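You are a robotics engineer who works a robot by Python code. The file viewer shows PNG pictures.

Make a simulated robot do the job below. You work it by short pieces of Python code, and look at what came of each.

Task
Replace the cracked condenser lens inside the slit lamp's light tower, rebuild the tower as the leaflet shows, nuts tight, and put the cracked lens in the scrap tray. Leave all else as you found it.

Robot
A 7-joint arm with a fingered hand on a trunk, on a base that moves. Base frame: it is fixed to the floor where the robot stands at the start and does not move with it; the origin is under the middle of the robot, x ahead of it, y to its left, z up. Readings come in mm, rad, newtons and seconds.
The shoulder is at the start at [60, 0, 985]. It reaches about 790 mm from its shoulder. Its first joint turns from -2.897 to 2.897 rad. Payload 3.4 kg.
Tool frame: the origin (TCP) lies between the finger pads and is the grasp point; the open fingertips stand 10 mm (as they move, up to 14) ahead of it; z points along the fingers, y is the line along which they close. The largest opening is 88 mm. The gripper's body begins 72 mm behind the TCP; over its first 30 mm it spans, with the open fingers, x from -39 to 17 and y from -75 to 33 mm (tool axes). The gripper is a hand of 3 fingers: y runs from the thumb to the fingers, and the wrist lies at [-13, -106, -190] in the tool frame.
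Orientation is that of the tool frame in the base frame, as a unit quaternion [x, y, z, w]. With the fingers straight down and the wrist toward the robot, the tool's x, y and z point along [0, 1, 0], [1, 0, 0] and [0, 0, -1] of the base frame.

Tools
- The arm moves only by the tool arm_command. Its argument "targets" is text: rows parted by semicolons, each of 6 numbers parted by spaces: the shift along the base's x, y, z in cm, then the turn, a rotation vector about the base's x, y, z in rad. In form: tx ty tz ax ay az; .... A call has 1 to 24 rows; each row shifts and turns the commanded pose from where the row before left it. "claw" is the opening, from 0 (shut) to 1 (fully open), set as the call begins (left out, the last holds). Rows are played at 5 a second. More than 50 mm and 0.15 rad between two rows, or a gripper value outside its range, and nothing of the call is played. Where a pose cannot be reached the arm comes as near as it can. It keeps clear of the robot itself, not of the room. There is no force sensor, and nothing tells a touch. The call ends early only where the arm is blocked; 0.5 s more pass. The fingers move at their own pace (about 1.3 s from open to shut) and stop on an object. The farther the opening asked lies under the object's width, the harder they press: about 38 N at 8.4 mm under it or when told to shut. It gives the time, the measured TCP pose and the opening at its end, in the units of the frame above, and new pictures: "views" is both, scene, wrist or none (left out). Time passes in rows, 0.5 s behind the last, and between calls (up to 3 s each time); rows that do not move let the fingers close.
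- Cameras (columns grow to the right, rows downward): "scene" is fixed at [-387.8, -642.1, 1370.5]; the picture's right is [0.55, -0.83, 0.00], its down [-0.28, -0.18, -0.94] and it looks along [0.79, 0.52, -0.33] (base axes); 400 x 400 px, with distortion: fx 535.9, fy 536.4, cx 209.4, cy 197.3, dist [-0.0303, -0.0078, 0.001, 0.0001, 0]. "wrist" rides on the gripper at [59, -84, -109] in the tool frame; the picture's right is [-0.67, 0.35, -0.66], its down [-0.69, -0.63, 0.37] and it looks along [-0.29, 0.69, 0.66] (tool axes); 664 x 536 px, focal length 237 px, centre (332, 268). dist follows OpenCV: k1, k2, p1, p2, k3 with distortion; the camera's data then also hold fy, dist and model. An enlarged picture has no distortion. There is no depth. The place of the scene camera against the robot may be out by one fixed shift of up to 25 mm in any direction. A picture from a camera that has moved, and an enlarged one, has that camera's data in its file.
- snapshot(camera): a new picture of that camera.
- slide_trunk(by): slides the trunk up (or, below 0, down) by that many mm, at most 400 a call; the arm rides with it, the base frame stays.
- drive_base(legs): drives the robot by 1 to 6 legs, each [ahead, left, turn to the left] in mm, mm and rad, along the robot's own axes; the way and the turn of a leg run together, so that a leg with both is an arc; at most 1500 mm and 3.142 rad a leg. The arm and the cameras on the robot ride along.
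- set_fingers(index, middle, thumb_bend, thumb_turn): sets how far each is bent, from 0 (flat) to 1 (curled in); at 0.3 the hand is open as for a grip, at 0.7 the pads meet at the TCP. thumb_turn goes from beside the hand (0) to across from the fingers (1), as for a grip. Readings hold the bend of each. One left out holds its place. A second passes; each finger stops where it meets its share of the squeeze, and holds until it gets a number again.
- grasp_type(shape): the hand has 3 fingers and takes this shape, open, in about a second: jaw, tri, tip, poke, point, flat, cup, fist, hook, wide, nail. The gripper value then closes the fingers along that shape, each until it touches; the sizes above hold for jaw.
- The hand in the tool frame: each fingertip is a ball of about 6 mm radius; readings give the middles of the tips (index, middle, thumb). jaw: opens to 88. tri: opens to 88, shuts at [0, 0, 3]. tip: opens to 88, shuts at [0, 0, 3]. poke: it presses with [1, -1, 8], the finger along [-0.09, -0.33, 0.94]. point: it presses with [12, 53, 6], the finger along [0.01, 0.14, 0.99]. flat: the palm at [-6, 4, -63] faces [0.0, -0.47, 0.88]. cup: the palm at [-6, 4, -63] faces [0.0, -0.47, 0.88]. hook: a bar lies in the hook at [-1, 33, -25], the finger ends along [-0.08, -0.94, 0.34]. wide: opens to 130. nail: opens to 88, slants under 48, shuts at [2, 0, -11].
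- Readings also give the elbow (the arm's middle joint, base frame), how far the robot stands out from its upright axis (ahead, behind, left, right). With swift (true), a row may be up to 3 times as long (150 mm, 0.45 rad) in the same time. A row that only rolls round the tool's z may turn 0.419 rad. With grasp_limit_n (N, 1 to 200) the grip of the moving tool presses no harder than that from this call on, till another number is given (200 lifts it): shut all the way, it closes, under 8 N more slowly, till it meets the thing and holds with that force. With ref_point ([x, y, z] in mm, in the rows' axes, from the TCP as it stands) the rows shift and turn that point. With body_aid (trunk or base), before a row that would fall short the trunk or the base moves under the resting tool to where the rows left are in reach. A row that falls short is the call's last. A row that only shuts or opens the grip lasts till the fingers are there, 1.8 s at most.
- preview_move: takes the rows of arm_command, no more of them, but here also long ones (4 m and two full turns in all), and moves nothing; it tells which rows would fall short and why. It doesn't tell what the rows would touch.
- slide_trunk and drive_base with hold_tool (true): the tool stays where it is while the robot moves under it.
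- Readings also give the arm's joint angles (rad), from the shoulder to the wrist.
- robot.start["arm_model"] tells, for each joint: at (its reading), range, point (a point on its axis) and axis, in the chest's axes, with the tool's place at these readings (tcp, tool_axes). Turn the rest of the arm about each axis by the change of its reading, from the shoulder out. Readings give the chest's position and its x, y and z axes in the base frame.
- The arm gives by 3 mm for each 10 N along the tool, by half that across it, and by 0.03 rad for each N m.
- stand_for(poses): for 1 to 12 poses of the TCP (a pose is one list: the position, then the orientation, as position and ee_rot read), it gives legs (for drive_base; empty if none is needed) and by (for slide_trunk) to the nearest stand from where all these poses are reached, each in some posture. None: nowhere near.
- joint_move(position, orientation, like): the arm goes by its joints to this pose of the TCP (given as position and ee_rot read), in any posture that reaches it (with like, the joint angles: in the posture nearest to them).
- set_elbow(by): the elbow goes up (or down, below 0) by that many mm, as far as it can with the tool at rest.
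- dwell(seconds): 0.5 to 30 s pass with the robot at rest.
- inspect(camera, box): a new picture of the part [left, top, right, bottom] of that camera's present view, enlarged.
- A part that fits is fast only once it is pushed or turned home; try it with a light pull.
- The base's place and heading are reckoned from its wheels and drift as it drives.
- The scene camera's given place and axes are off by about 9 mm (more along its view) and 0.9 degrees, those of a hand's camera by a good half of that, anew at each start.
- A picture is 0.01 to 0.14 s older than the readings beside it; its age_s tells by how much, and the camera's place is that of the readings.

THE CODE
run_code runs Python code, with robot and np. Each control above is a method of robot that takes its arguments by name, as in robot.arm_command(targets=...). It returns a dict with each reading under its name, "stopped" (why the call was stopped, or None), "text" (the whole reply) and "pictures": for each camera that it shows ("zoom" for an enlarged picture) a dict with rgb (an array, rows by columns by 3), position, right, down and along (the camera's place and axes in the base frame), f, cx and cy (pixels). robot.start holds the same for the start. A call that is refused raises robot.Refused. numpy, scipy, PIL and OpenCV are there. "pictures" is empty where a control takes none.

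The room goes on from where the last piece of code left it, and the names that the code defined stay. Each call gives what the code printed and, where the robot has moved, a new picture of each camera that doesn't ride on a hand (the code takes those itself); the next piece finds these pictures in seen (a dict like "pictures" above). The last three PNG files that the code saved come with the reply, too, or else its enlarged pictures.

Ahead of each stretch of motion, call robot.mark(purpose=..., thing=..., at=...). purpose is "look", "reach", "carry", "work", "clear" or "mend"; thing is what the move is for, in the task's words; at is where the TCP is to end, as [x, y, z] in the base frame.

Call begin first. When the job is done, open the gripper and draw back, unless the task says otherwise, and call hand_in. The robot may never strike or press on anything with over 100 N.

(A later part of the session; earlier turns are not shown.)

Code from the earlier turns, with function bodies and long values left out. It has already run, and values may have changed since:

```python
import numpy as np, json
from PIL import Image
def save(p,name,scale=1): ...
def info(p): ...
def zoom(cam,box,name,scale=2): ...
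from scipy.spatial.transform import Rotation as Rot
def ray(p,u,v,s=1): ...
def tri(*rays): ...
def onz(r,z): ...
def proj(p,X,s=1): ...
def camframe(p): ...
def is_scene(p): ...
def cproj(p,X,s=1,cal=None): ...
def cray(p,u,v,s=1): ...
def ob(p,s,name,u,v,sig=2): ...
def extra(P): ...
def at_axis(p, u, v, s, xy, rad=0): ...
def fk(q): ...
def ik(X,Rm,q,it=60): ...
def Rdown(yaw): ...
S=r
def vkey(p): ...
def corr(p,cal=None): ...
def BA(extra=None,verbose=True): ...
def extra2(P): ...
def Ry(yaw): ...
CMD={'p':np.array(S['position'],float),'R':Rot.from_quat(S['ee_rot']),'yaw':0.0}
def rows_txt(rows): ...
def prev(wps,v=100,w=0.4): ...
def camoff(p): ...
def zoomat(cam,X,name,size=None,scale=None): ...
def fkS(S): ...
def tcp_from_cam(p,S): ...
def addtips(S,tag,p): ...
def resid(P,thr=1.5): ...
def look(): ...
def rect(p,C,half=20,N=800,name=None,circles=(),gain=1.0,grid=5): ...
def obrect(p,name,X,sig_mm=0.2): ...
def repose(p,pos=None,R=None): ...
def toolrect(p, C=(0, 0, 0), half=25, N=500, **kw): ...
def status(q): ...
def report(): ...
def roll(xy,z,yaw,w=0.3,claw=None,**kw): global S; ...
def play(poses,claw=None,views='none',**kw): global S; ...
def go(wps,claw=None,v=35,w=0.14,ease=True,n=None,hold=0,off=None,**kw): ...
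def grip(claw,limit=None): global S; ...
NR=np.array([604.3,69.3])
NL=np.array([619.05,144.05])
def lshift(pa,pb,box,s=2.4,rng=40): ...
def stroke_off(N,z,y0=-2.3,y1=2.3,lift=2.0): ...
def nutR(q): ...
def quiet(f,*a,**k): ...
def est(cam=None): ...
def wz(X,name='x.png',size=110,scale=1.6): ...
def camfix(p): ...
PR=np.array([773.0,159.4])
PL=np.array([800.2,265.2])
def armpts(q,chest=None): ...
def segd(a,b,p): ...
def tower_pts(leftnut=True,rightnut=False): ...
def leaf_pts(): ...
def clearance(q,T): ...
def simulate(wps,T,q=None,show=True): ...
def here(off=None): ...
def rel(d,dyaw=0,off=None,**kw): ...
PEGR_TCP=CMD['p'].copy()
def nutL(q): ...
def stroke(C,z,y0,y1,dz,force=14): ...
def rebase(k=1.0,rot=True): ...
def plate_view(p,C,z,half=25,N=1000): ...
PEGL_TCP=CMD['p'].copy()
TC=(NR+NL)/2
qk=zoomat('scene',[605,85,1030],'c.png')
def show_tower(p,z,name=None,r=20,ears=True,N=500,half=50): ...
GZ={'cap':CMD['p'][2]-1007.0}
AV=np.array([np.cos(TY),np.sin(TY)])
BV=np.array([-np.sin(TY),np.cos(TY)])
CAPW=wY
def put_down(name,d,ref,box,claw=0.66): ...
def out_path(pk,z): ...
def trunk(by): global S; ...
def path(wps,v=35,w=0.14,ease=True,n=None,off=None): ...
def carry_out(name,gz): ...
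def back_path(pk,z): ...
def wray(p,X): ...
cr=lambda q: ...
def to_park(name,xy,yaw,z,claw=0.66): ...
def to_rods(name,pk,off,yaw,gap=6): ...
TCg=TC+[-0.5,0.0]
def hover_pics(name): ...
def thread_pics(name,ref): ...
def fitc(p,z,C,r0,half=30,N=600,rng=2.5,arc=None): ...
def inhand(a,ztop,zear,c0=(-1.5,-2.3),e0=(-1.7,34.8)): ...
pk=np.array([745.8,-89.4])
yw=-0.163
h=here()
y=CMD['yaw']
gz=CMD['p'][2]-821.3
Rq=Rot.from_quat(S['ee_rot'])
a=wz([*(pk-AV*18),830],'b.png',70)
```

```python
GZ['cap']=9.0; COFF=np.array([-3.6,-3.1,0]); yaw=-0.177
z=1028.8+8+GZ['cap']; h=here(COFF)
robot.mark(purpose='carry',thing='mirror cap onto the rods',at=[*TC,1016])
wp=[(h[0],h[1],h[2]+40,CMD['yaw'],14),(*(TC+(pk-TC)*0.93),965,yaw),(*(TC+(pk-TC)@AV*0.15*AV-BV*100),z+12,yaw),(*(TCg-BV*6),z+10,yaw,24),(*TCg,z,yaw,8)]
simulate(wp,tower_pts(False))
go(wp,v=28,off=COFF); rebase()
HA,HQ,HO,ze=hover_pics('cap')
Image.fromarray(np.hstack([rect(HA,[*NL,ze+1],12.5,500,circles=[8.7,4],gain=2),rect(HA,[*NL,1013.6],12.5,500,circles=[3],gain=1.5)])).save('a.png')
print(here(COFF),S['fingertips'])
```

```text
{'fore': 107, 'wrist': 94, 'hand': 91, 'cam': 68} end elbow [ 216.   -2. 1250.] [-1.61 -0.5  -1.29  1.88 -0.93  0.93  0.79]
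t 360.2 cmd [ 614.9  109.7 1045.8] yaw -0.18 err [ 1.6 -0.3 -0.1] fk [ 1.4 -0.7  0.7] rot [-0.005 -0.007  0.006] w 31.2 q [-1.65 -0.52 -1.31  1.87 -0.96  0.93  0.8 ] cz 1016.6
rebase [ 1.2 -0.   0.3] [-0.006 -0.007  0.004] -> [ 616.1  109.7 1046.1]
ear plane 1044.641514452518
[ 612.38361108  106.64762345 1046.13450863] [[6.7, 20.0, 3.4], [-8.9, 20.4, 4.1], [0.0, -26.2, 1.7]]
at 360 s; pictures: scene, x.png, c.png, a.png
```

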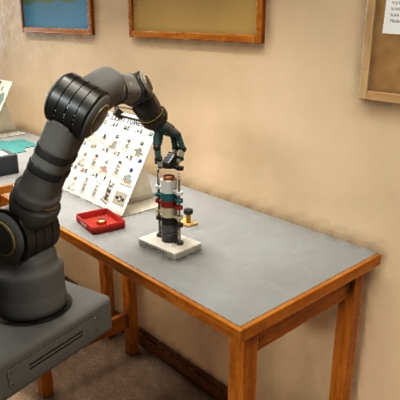

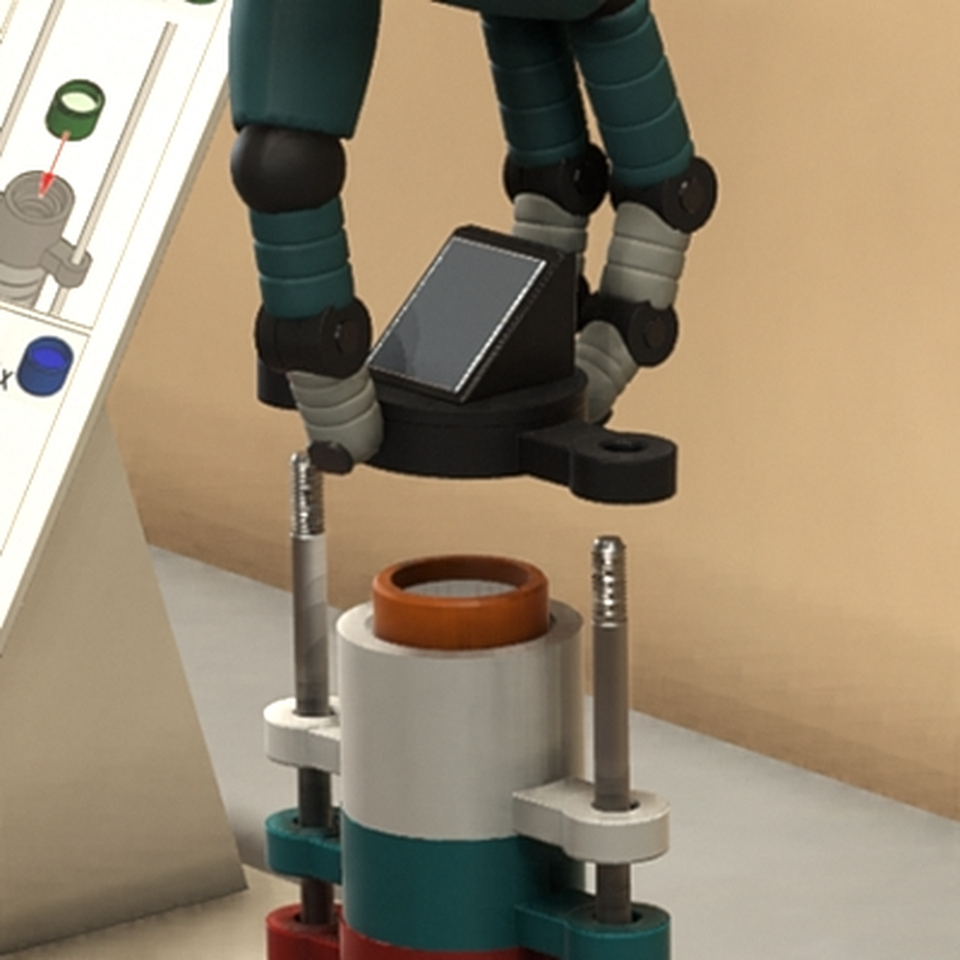

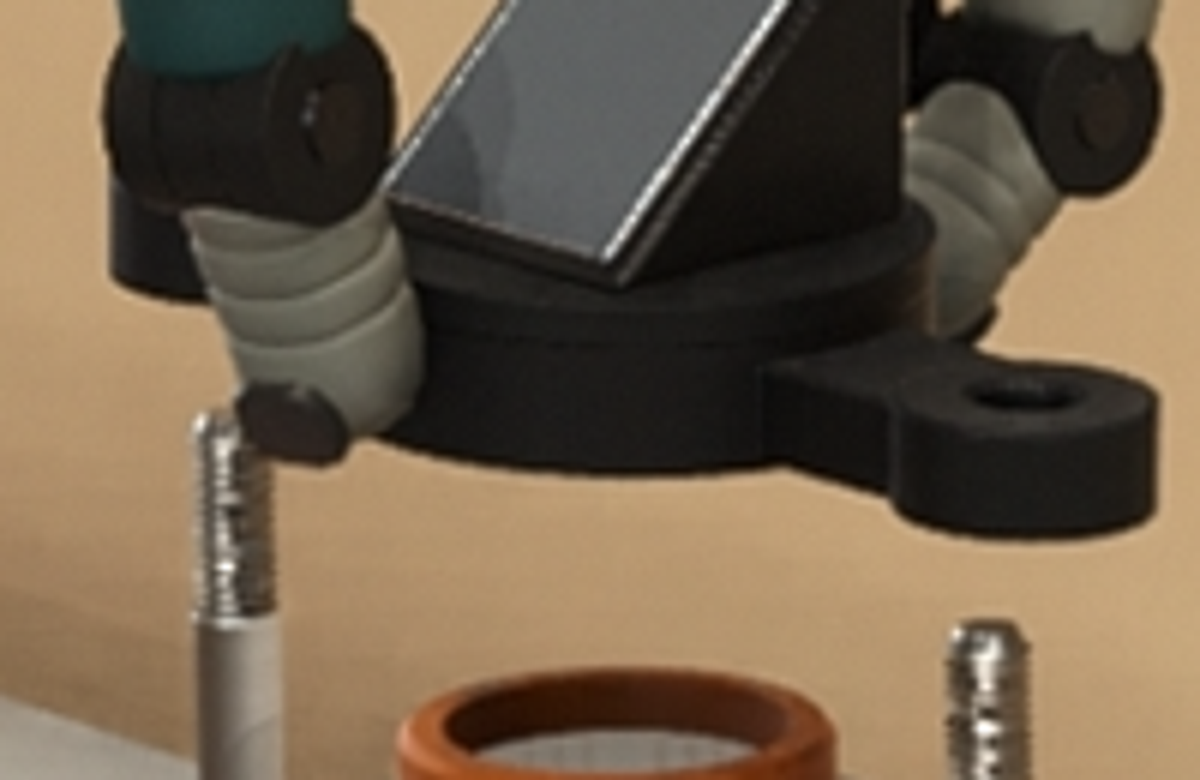

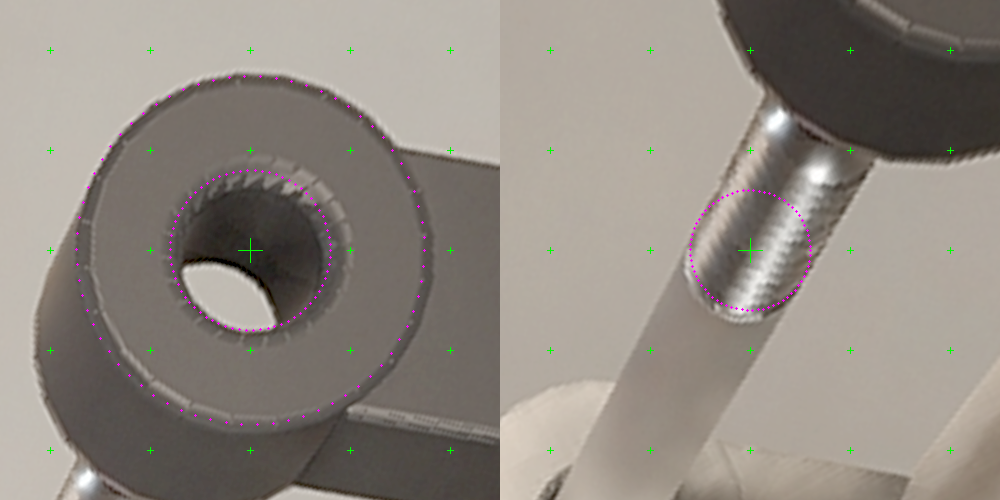

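```python
h=here(COFF); y=CMD['yaw']
d=-1.6*AV+0.4*BV
go([(h[0]+d[0],h[1]+d[1],h[2]-4,y-0.034)],off=COFF,n=2); rebase()
HA,HQ,HO,ze=hover_pics('cap')
Image.fromarray(np.hstack([rect(HA,[*NL,ze+1.6],12.5,500,circles=[8.7,4],gain=2),rect(HA,[*NL,1013.6],12.5,500,circles=[3],gain=1.5)])).save('a.png')
```

```text
t 361.1 cmd [ 614.7  110.2 1042.1] yaw -0.21 err [-0.6 -0.7  0.5] fk [-0.5 -1.5  0.9] rot [ 0.003 -0.     0.004] w 32.1 q [-1.64 -0.5  -1.31  1.88 -0.95  0.93  0.83] cz 1016.6
rebase [-1.  -0.8  1. ] [0.002 0.001 0.004] -> [ 613.6  109.4 1043.2]
ear plane 1041.65411078755
at 361 s; pictures: scene, x.png, c.png, a.png
```

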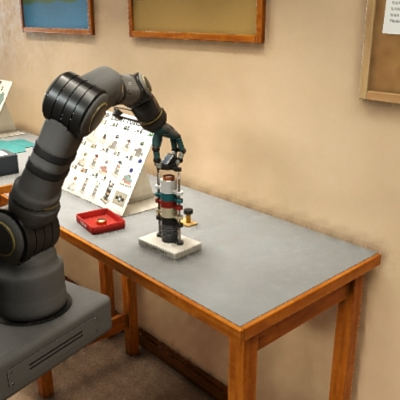

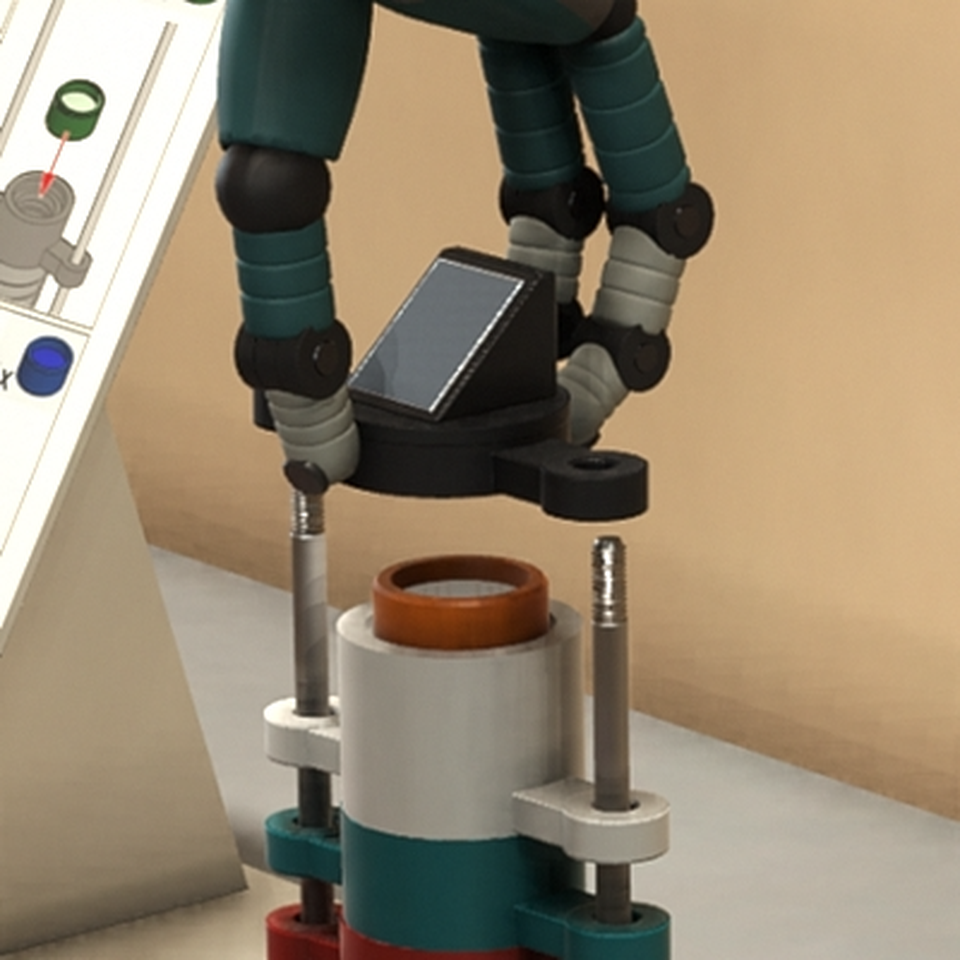

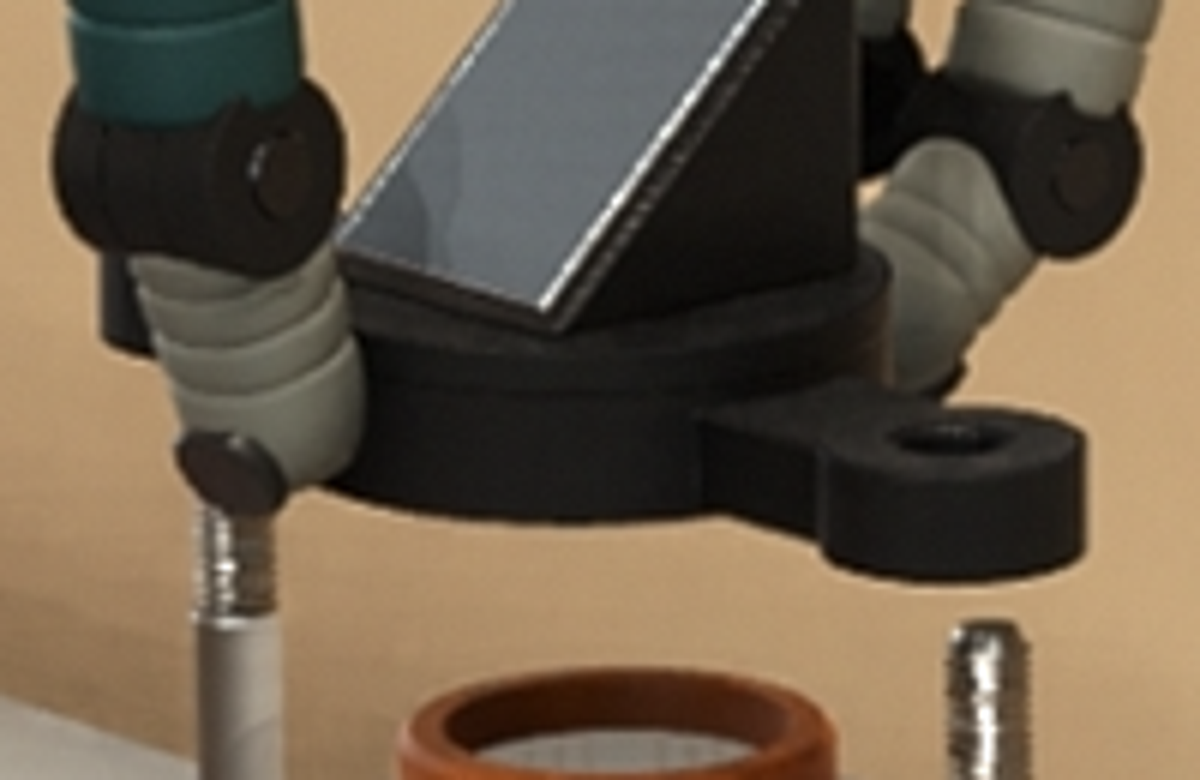

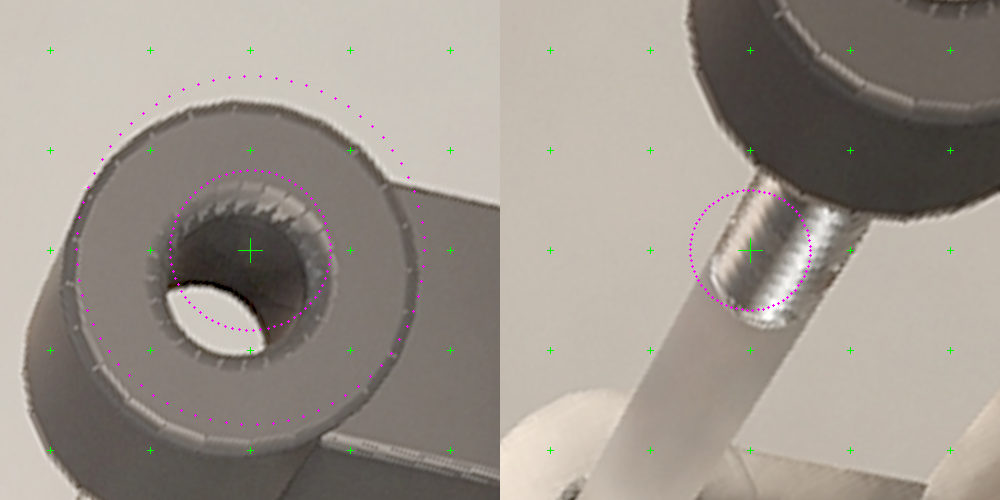

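```python
h=here(COFF); y=CMD['yaw']
d=0.7*AV-0.8*BV
go([(h[0]+d[0],h[1]+d[1],h[2]-2.2,y+0.031)],off=COFF,n=2); rebase()
HA,HQ,HO,ze=hover_pics('cap')
Image.fromarray(np.hstack([rect(HA,[*NL,ze+0.3],12.5,500,circles=[8.7,4],gain=2),rect(HA,[*NL,1013.6],12.5,500,circles=[3],gain=1.5)])).save('a.png')
print(S['fingertips'])
```

```text
t 361.9 cmd [ 614.1  108.6 1041. ] yaw -0.17 err [0.3 0.4 0.2] fk [ 0.3  0.3 -0.7] rot [-0.001  0.007 -0.003] w 32.1 q [-1.65 -0.52 -1.32  1.88 -0.96  0.93  0.8 ] cz 1016.6
rebase [-0.4  0.6 -0.6] [-0.001  0.006 -0.003] -> [ 613.7  109.2 1040.3]
ear plane 1038.8422525833369
[[5.9, 19.4, 3.1], [-9.1, 19.9, 2.6], [0.5, -27.1, 2.3]]
at 362 s; pictures: scene, x.png, c.png, a.png
```

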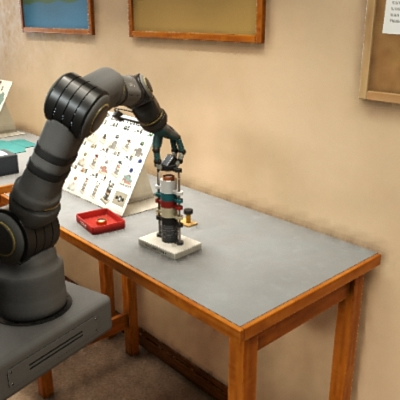

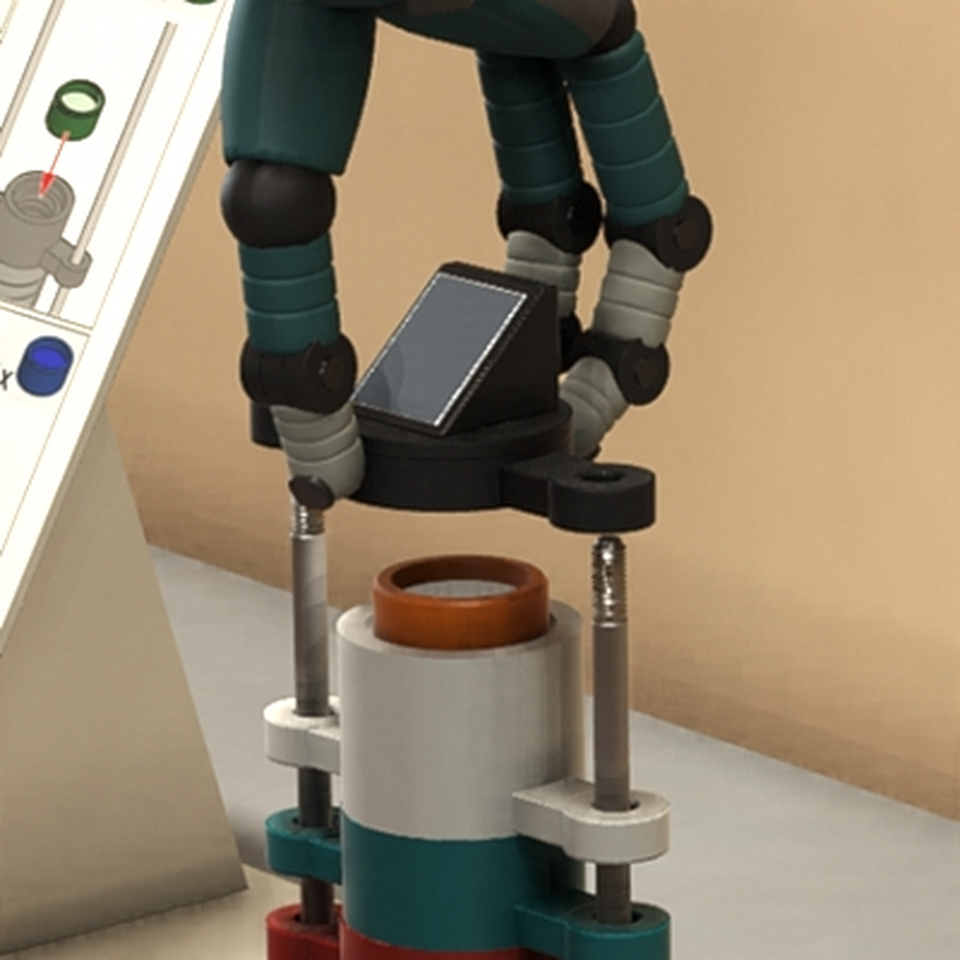

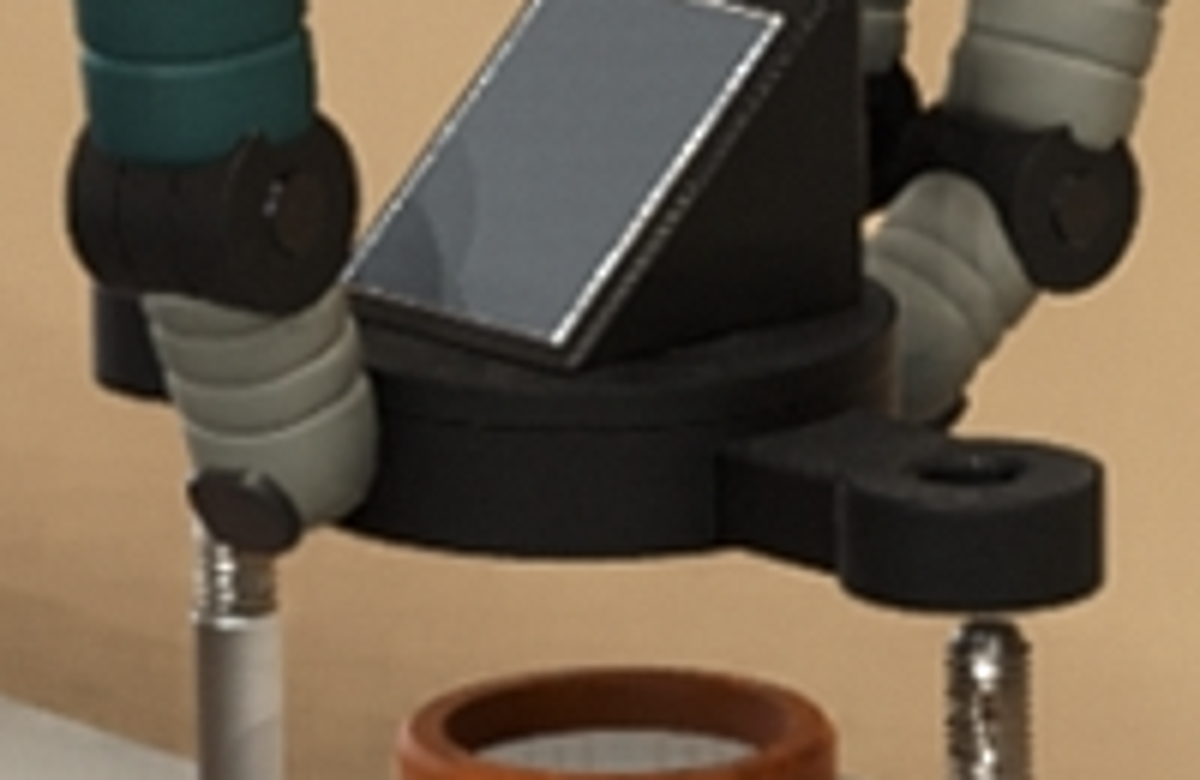

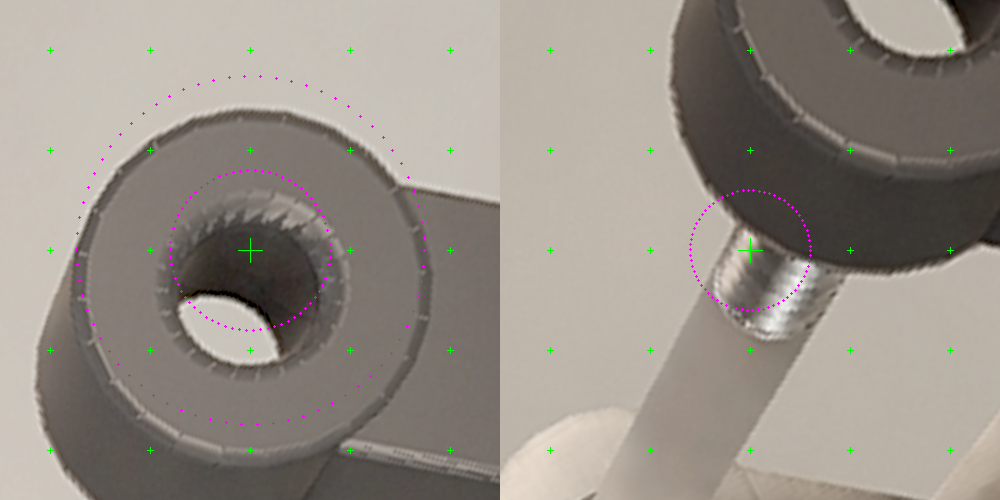

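```python
h=here(COFF); y=CMD['yaw']+0.007
go([(h[0]+0.45,h[1]-0.8,h[2]-1.5,y,2),(h[0]+0.45,h[1]-0.8,h[2]-13.5,y,3)],off=COFF,v=3); rebase()
a,q=thread_pics('cap',HA); print(S['fingertips'])
```

```text
t 364.2 cmd [ 614.1  108.4 1026.9] yaw -0.17 err [1.2 0.9 0.3] fk [ 0.8 -0.5 -0.2] rot [ 0.001 -0.002 -0.001] w 32.1 q [-1.64 -0.51 -1.34  1.92 -0.97  0.87  0.82] cz 1016.6
rebase [0.6 0.5 0.1] [ 0.002 -0.002  0.   ] -> [ 614.7  108.9 1026.9]
[[5.9, 19.4, 3.1], [-9.1, 19.9, 2.6], [0.3, -26.5, 2.9]]
at 364 s; pictures: scene, b.png, c.png, a.png
```

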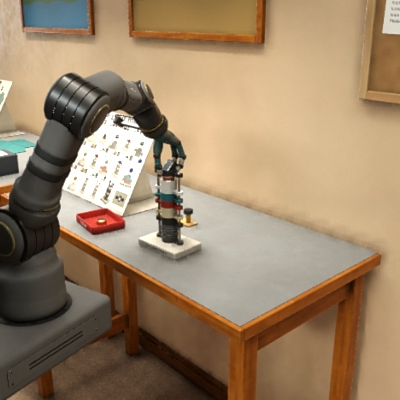

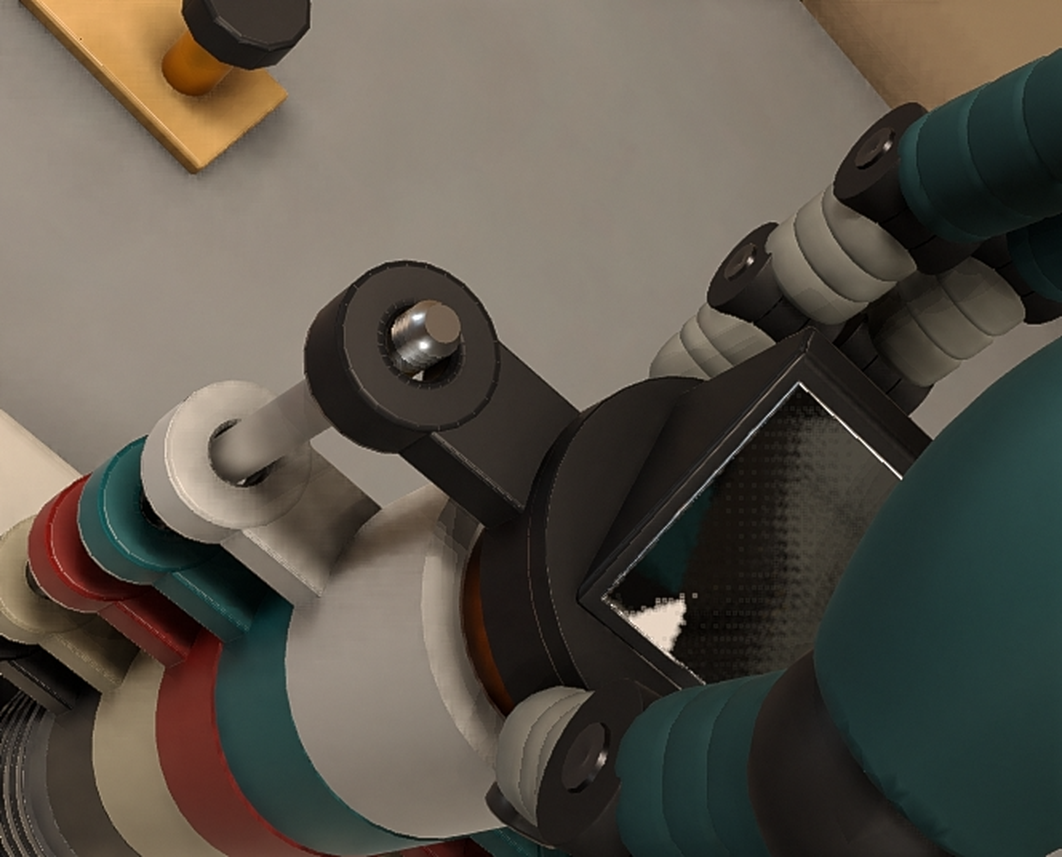

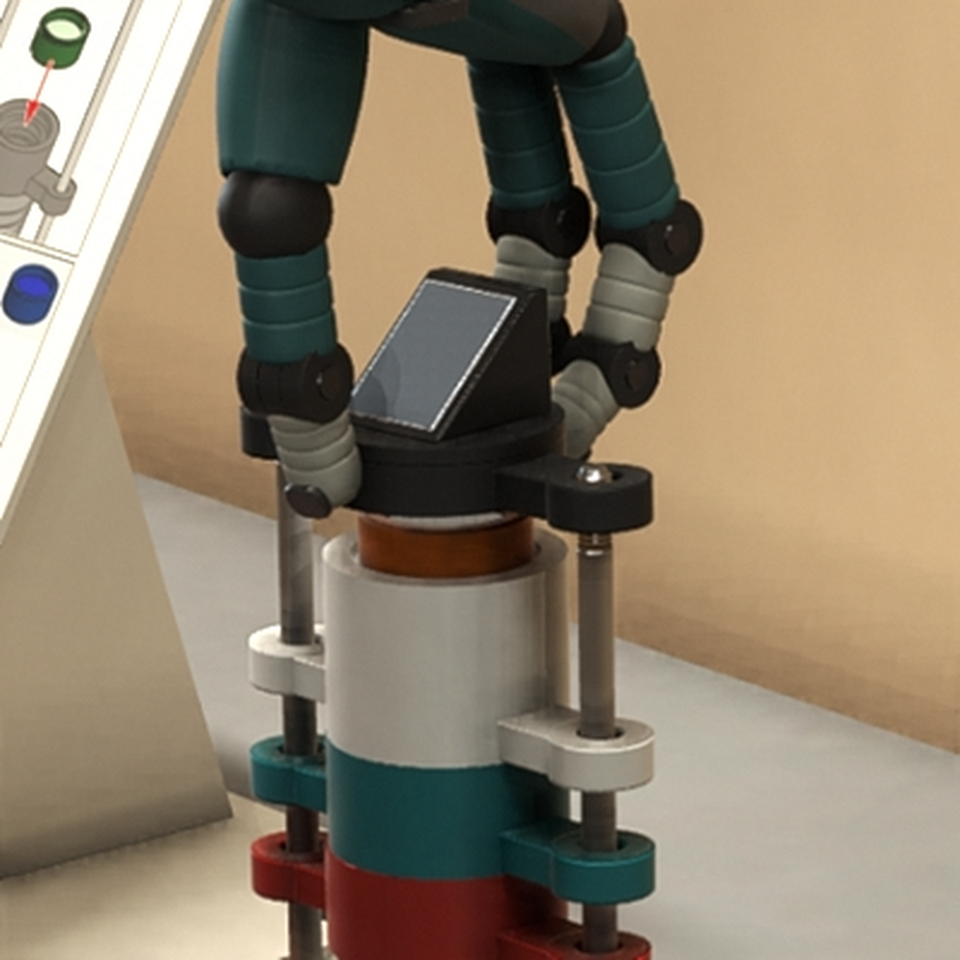

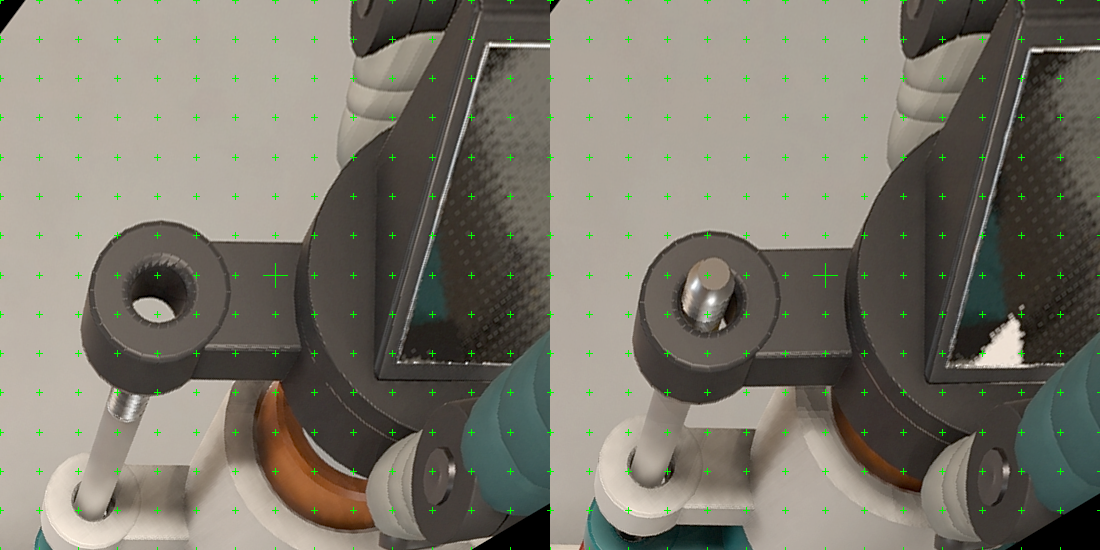

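```python
h=here(COFF); y=CMD['yaw']-0.005
go([(h[0]-0.2,h[1]+0.3,h[2]-3,y,2.5),(h[0]-0.2,h[1]+0.3,h[2]-10.4,y,2.3)],off=COFF,v=2.5); rebase()
q=zoomat('scene',[605,85,1030],'a.png'); a=wz([*TC,1008],'b.png',170)
print('cap R ear',lshift(qk,q,(500,570,600,635)),'mirror',lshift(qk,q,(340,370,500,530)),'white ear',lshift(qk,q,(500,755,600,820)),'cap L',lshift(qk,q,(195,480,235,545)))
```

```text
t 365.7 cmd [ 614.5  109.2 1016.5] yaw -0.17 err [ 0.9 -1.2 -0.9] fk [ 0.6 -1.  -0.4] rot [ 0.001 -0.002 -0.004] w 31.9 q [-1.65 -0.5  -1.37  1.94 -0.98  0.84  0.84] cz 1016.6
rebase [ 0.4 -0.8 -0.5] [ 0.001 -0.002 -0.004] -> [ 614.9  108.4 1016. ]
cap R ear [0.   2.67 0.94] mirror [0.28 1.58 0.95] white ear [0.09 0.1  0.98] cap L [-0.66  7.8   0.83]
at 366 s; pictures: scene, a.png, b.png
```

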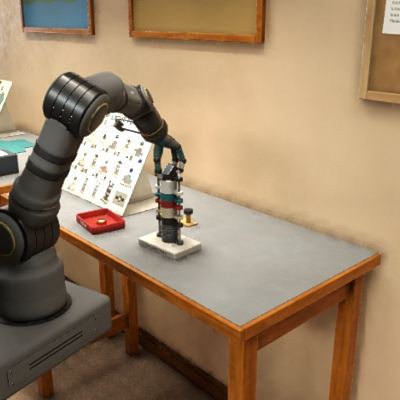

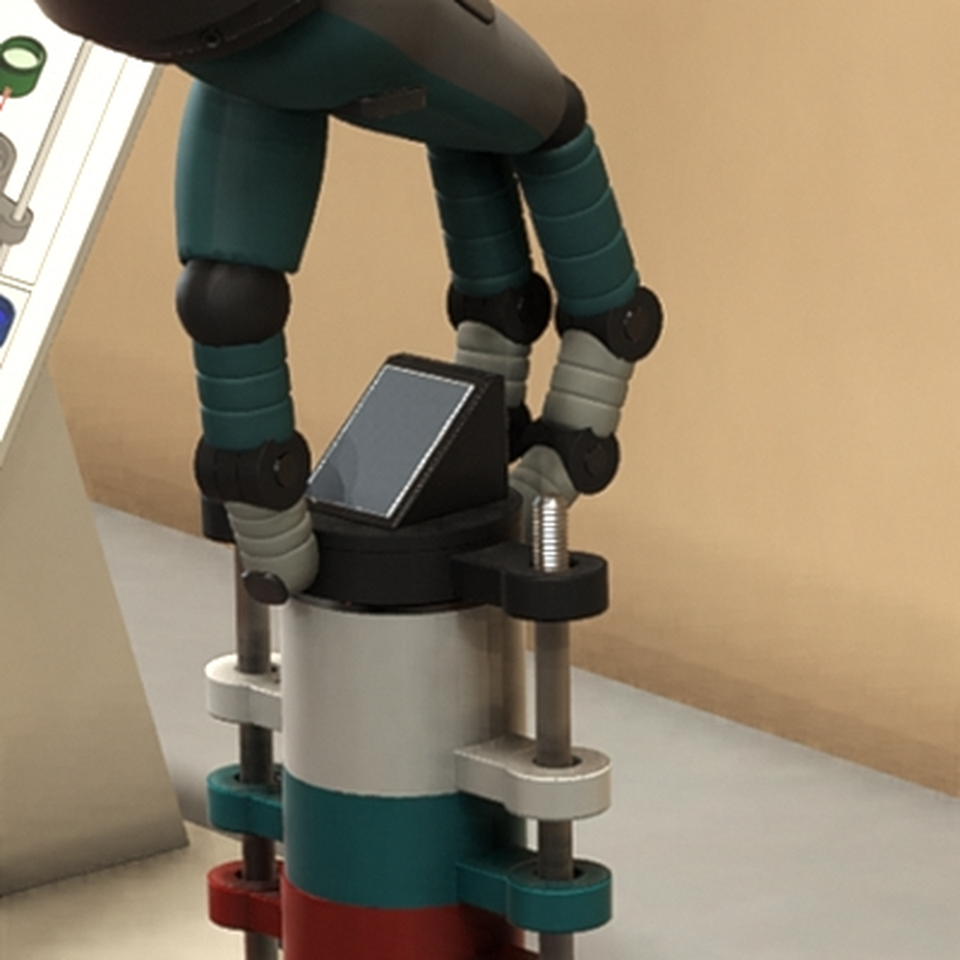

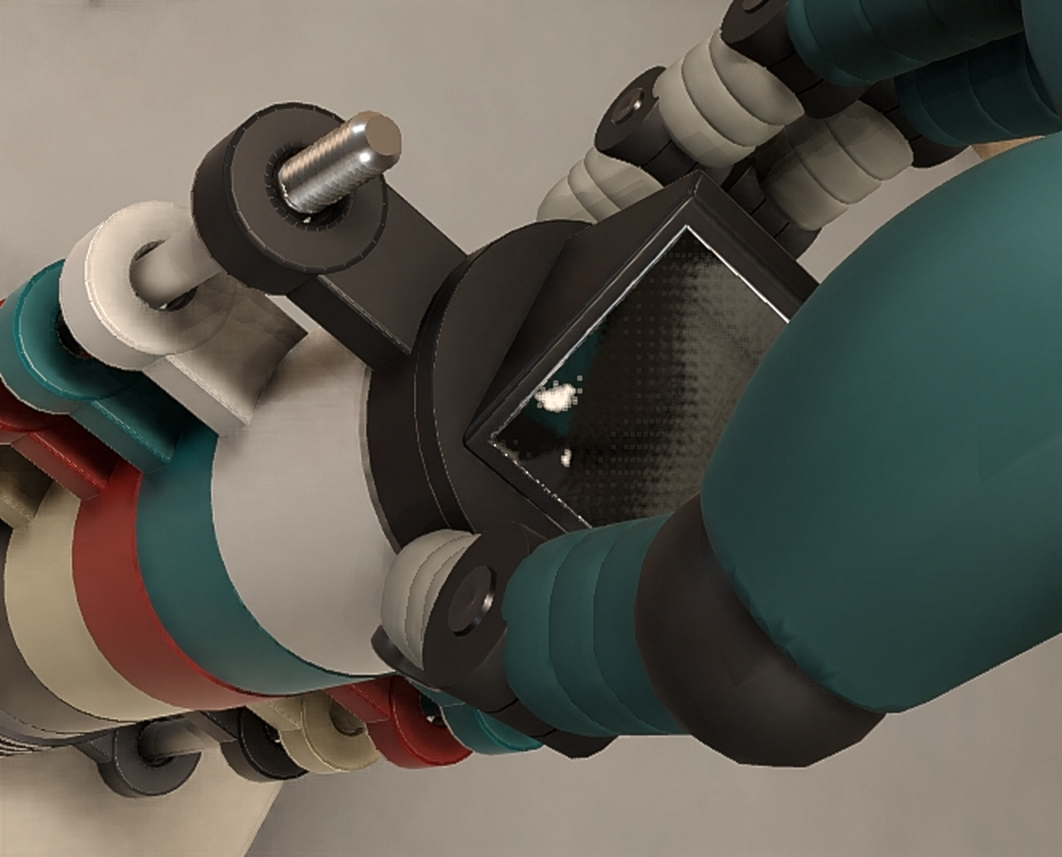

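```python
rel([-0.2,0.3,-1.8],n=1)
robot.mark(purpose='clear',thing='mirror cap',at=[*TCg,1085])
grip(0.66)
q=zoomat('scene',[605,85,1030],'a.png'); a=wz([*TC,1008],'b.png',170)
print('cap R ear',lshift(qk,q,(500,570,600,635)),'mirror',lshift(qk,q,(340,370,500,530)),'white ear',lshift(qk,q,(500,755,600,820)))
```

```text
t 366.0 cmd [ 614.7  108.7 1014.2] yaw -0.18 err [ 0.7 -0.7  1. ] fk [ 0.5 -0.4  1. ] rot [ 0.001 -0.002 -0.   ] w 31.9 q [-1.66 -0.5  -1.38  1.95 -0.98  0.84  0.85] cz 1016.6
t 367.4 cmd [ 614.7  108.7 1014.2] yaw -0.18 err [ 0.1 -0.9  0.1] fk [ 0.3 -0.6 -0.1] rot [ 0.001 -0.002 -0.   ] w 58.6 q [-1.65 -0.5  -1.38  1.95 -0.98  0.83  0.85] cz 1016.6
   tips [[6.4, 35.2, 2.7], [-8.3, 34.6, 3.1], [0.3, -36.3, 2.9]]
cap R ear [ 0.09 -0.    0.97] mirror [ 0.57 -0.2   0.99] white ear [0.   0.1  0.98]
at 367 s; pictures: scene, a.png, b.png
```

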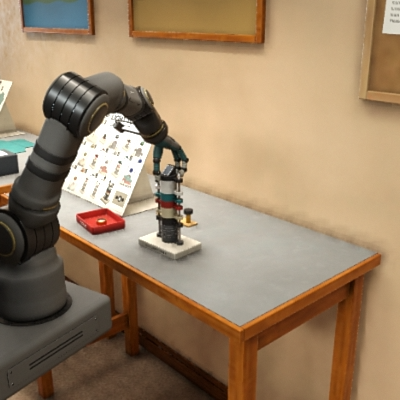

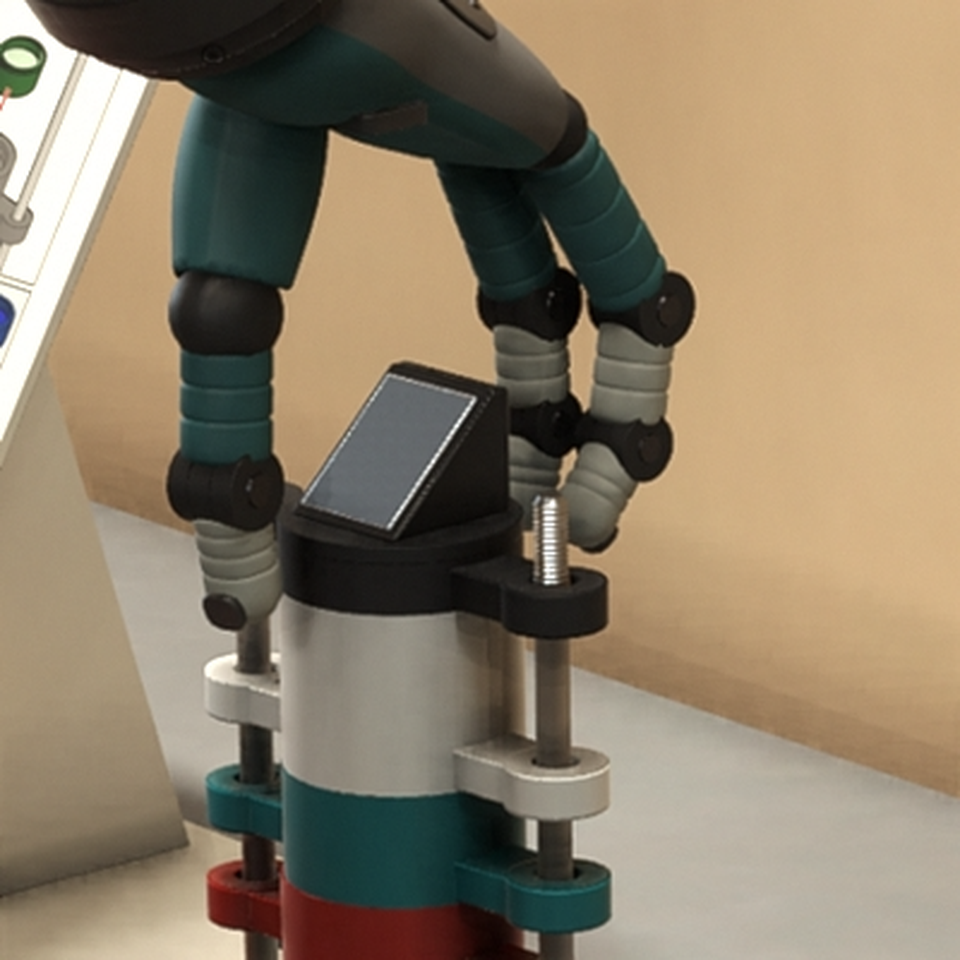

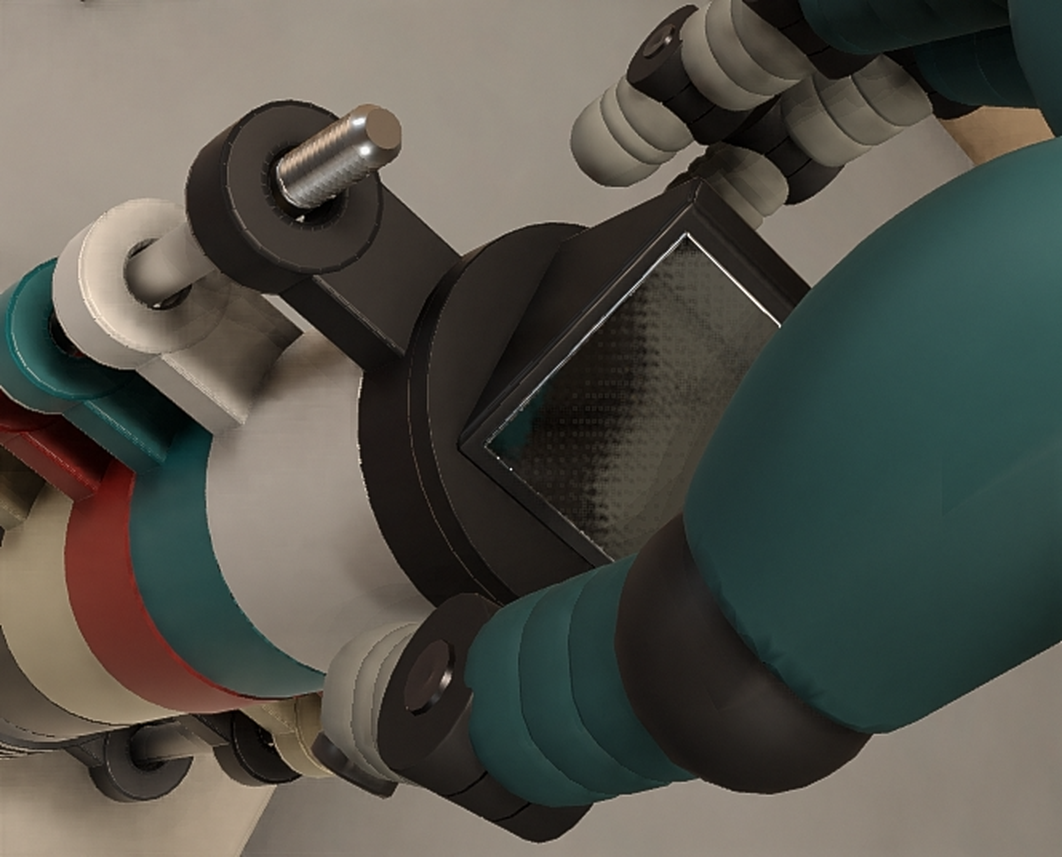

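```python
names=[k for k,v in globals().items() if isinstance(v,dict) and 'rgb' in v]
print(names)
import glob
print(sorted(glob.glob('*.png')))
p=zoom('scene',[55,100,165,215],'a.png',2.4)
```

```text
['p', 'p1', 'p2', 'p3', 'p4', 'p5', 'p6', 'w1', 'w2', 's0', 'a', 'p7', 'w3', 'p8', 'q', 'qq', 'q2', 'w0', 'wA', 'q1', 'wA1', 'wA2', 'wA3', 'q3', 'wB', 'wB1', 'wB2', 'wB3', 'wB4', 'q4', 'w_', 'wC', 'wC1', 'q5', 'wC2', 'wC3', 'wC4', 'wC5', 'wD', 'wD1', 'q6', 'wE', 'wE1', 'q7', 'wF', 'wF1', 'q8', 'p5b', 'wF2', 'wG', 'wG1', 'q9', 'p5c', 'wH1', 'qa', 'wI0', 'wI1', 'qb', 'wJ1', 'qc', 'qd', 'wK', 'wK1', 'wK2', 'qe', 'wL', 'qf', 'wM', 'qg', 'wN', 'wO', 'qh', 'wP0', 'wP1', 'qi', 'wQ', 'wR', 'wR2', 'qj', 'wS', 'wT', 'wU', 'qk', 'wV', 'ql', 'wW', 'qm', 'qn', 'wX', 'qo', 'qp', 'wY', 'CAPW', 'wZ', 'wa0', 'qr', 'wa1', 'qs', 'wb', 'qt', 'WHITEW', 'wc', 'qu', 'qv', 'wd', 'TEALW', 'LENS_OLD_PIC', 'REDW', 'qw', 'we', 'qx', 'wf', 'qy', 'wg', 'tp', 'wh', 'qz', 'qa1', 'qa2', 'wi', 'wj', 'qb1', 'wk', 'cam', 'qb2', 'qb3', 'wl', 'qb4', 'wm', 'wn', 'qc1', 'wo', 'qc2', 'qc3', 'qc4', 'wp1', 'qd1', 'wq', 'wr', 'qe1', 'ws', 'qe2', 'TH', 'TQ', 'TG', 'HA', 'HQ']
['a.png', 'b.png', 'c.png', 'x.png']
at 367 s; pictures: a.png
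```

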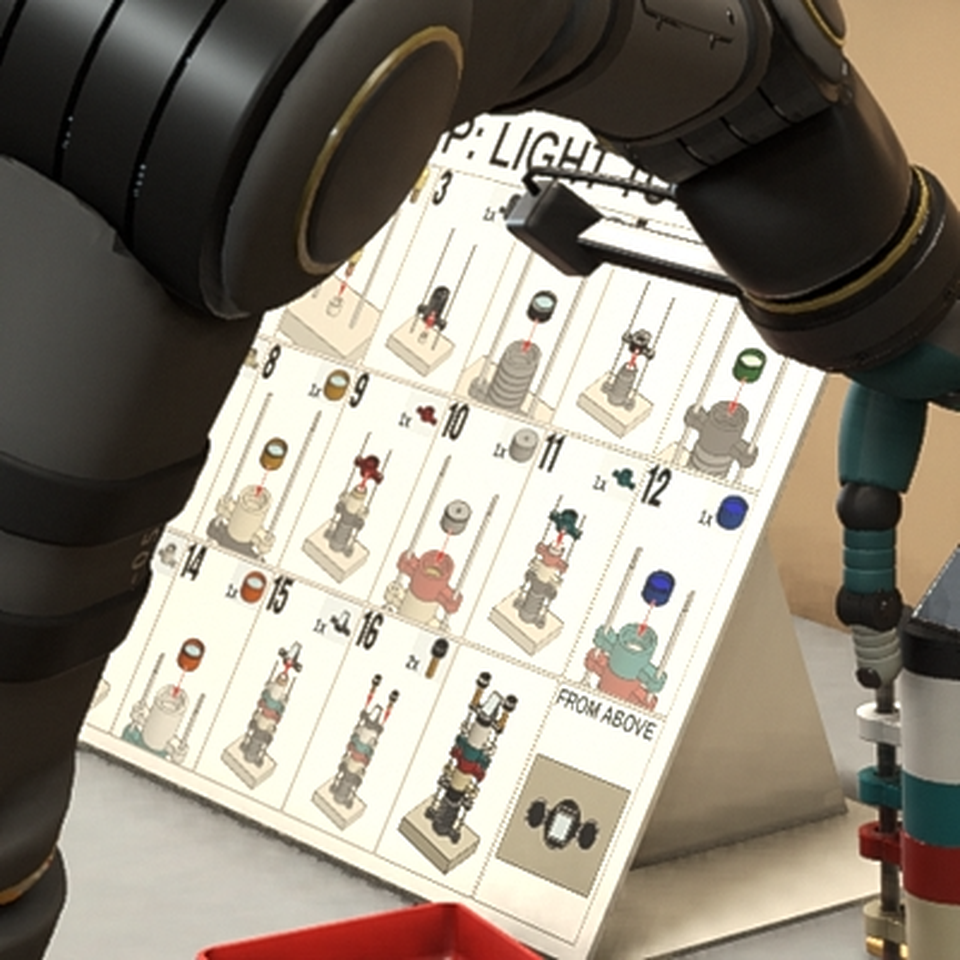

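```python
trunk(72); rebase()
def towerT(l,r):
    T=tower_pts(l,r); T+=[(np.r_[TC+AV*8+BV*s*8,1035],8) for s in(-1,1)]+[(np.r_[NR,1011],9),(np.r_[NL,1011],9)]
    return T
OFF=np.array([-1.4,0.2,0])
print(PR,PL,PEGR_TCP,PEGL_TCP)
wpR=[(690,148,1082,.45),(750,150,1030,.8),(*PR,945,.95),(*PR,885,.95),(*PR,865.4,.95)]
qR=simulate(wpR,towerT(False,False))
wpL=[(690,165,1075,-0.1),(770,235,1010,0),(*PL,915,.1),(*PL,865.4,.1)]
qL=simulate(wpL,towerT(False,True)); simulate(wpL,leaf_pts())
prev(wpR)
```

```text
t 368.9 cmd [ 614.7  108.7 1086.2] yaw -0.18 err [ 0.1 -0.5 -0.6] fk [ 0.4 -1.7 -1. ] rot [ 0.001 -0.002 -0.   ] w 58.6 q [-1.65 -0.5  -1.37  1.95 -0.99  0.84  0.85] cz 1086.2
rebase [-0.2 -0.8 -0.9] [ 0.    -0.002 -0.   ] -> [ 614.4  107.9 1085.4]
[773.  159.4] [800.2 265.2] [772.54230773 160.94638719 865.36439506] [800.0934712  266.45382411 865.41572355]
{'fore': 7, 'wrist': 44, 'hand': 60, 'cam': 23} end elbow [ 419.    9. 1109.] [-2.61 -1.44 -1.96  0.89 -0.71  0.89 -0.88]
no ik at [799.9 266.6 910.3   0.1]
{'fore': 51, 'wrist': 88, 'hand': 103, 'cam': 123} end elbow [ 435.   66. 1121.] [-2.83 -1.41 -1.78  1.04 -1.76  0.95  0.76]
no ik at [799.9 266.6 910.3   0.1]
{'fore': 118, 'wrist': 102, 'hand': 59, 'cam': 65} end elbow [ 435.   66. 1121.] [-2.83 -1.41 -1.78  1.04 -1.76  0.95  0.76]
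5 every row is in reach
fingertips at the last pose, as now bent (base frame): [[787.0, 192.0, 863.0], [799.0, 184.0, 863.0], [751.0, 131.0, 863.0]]
at 369 s; pictures: scene
```

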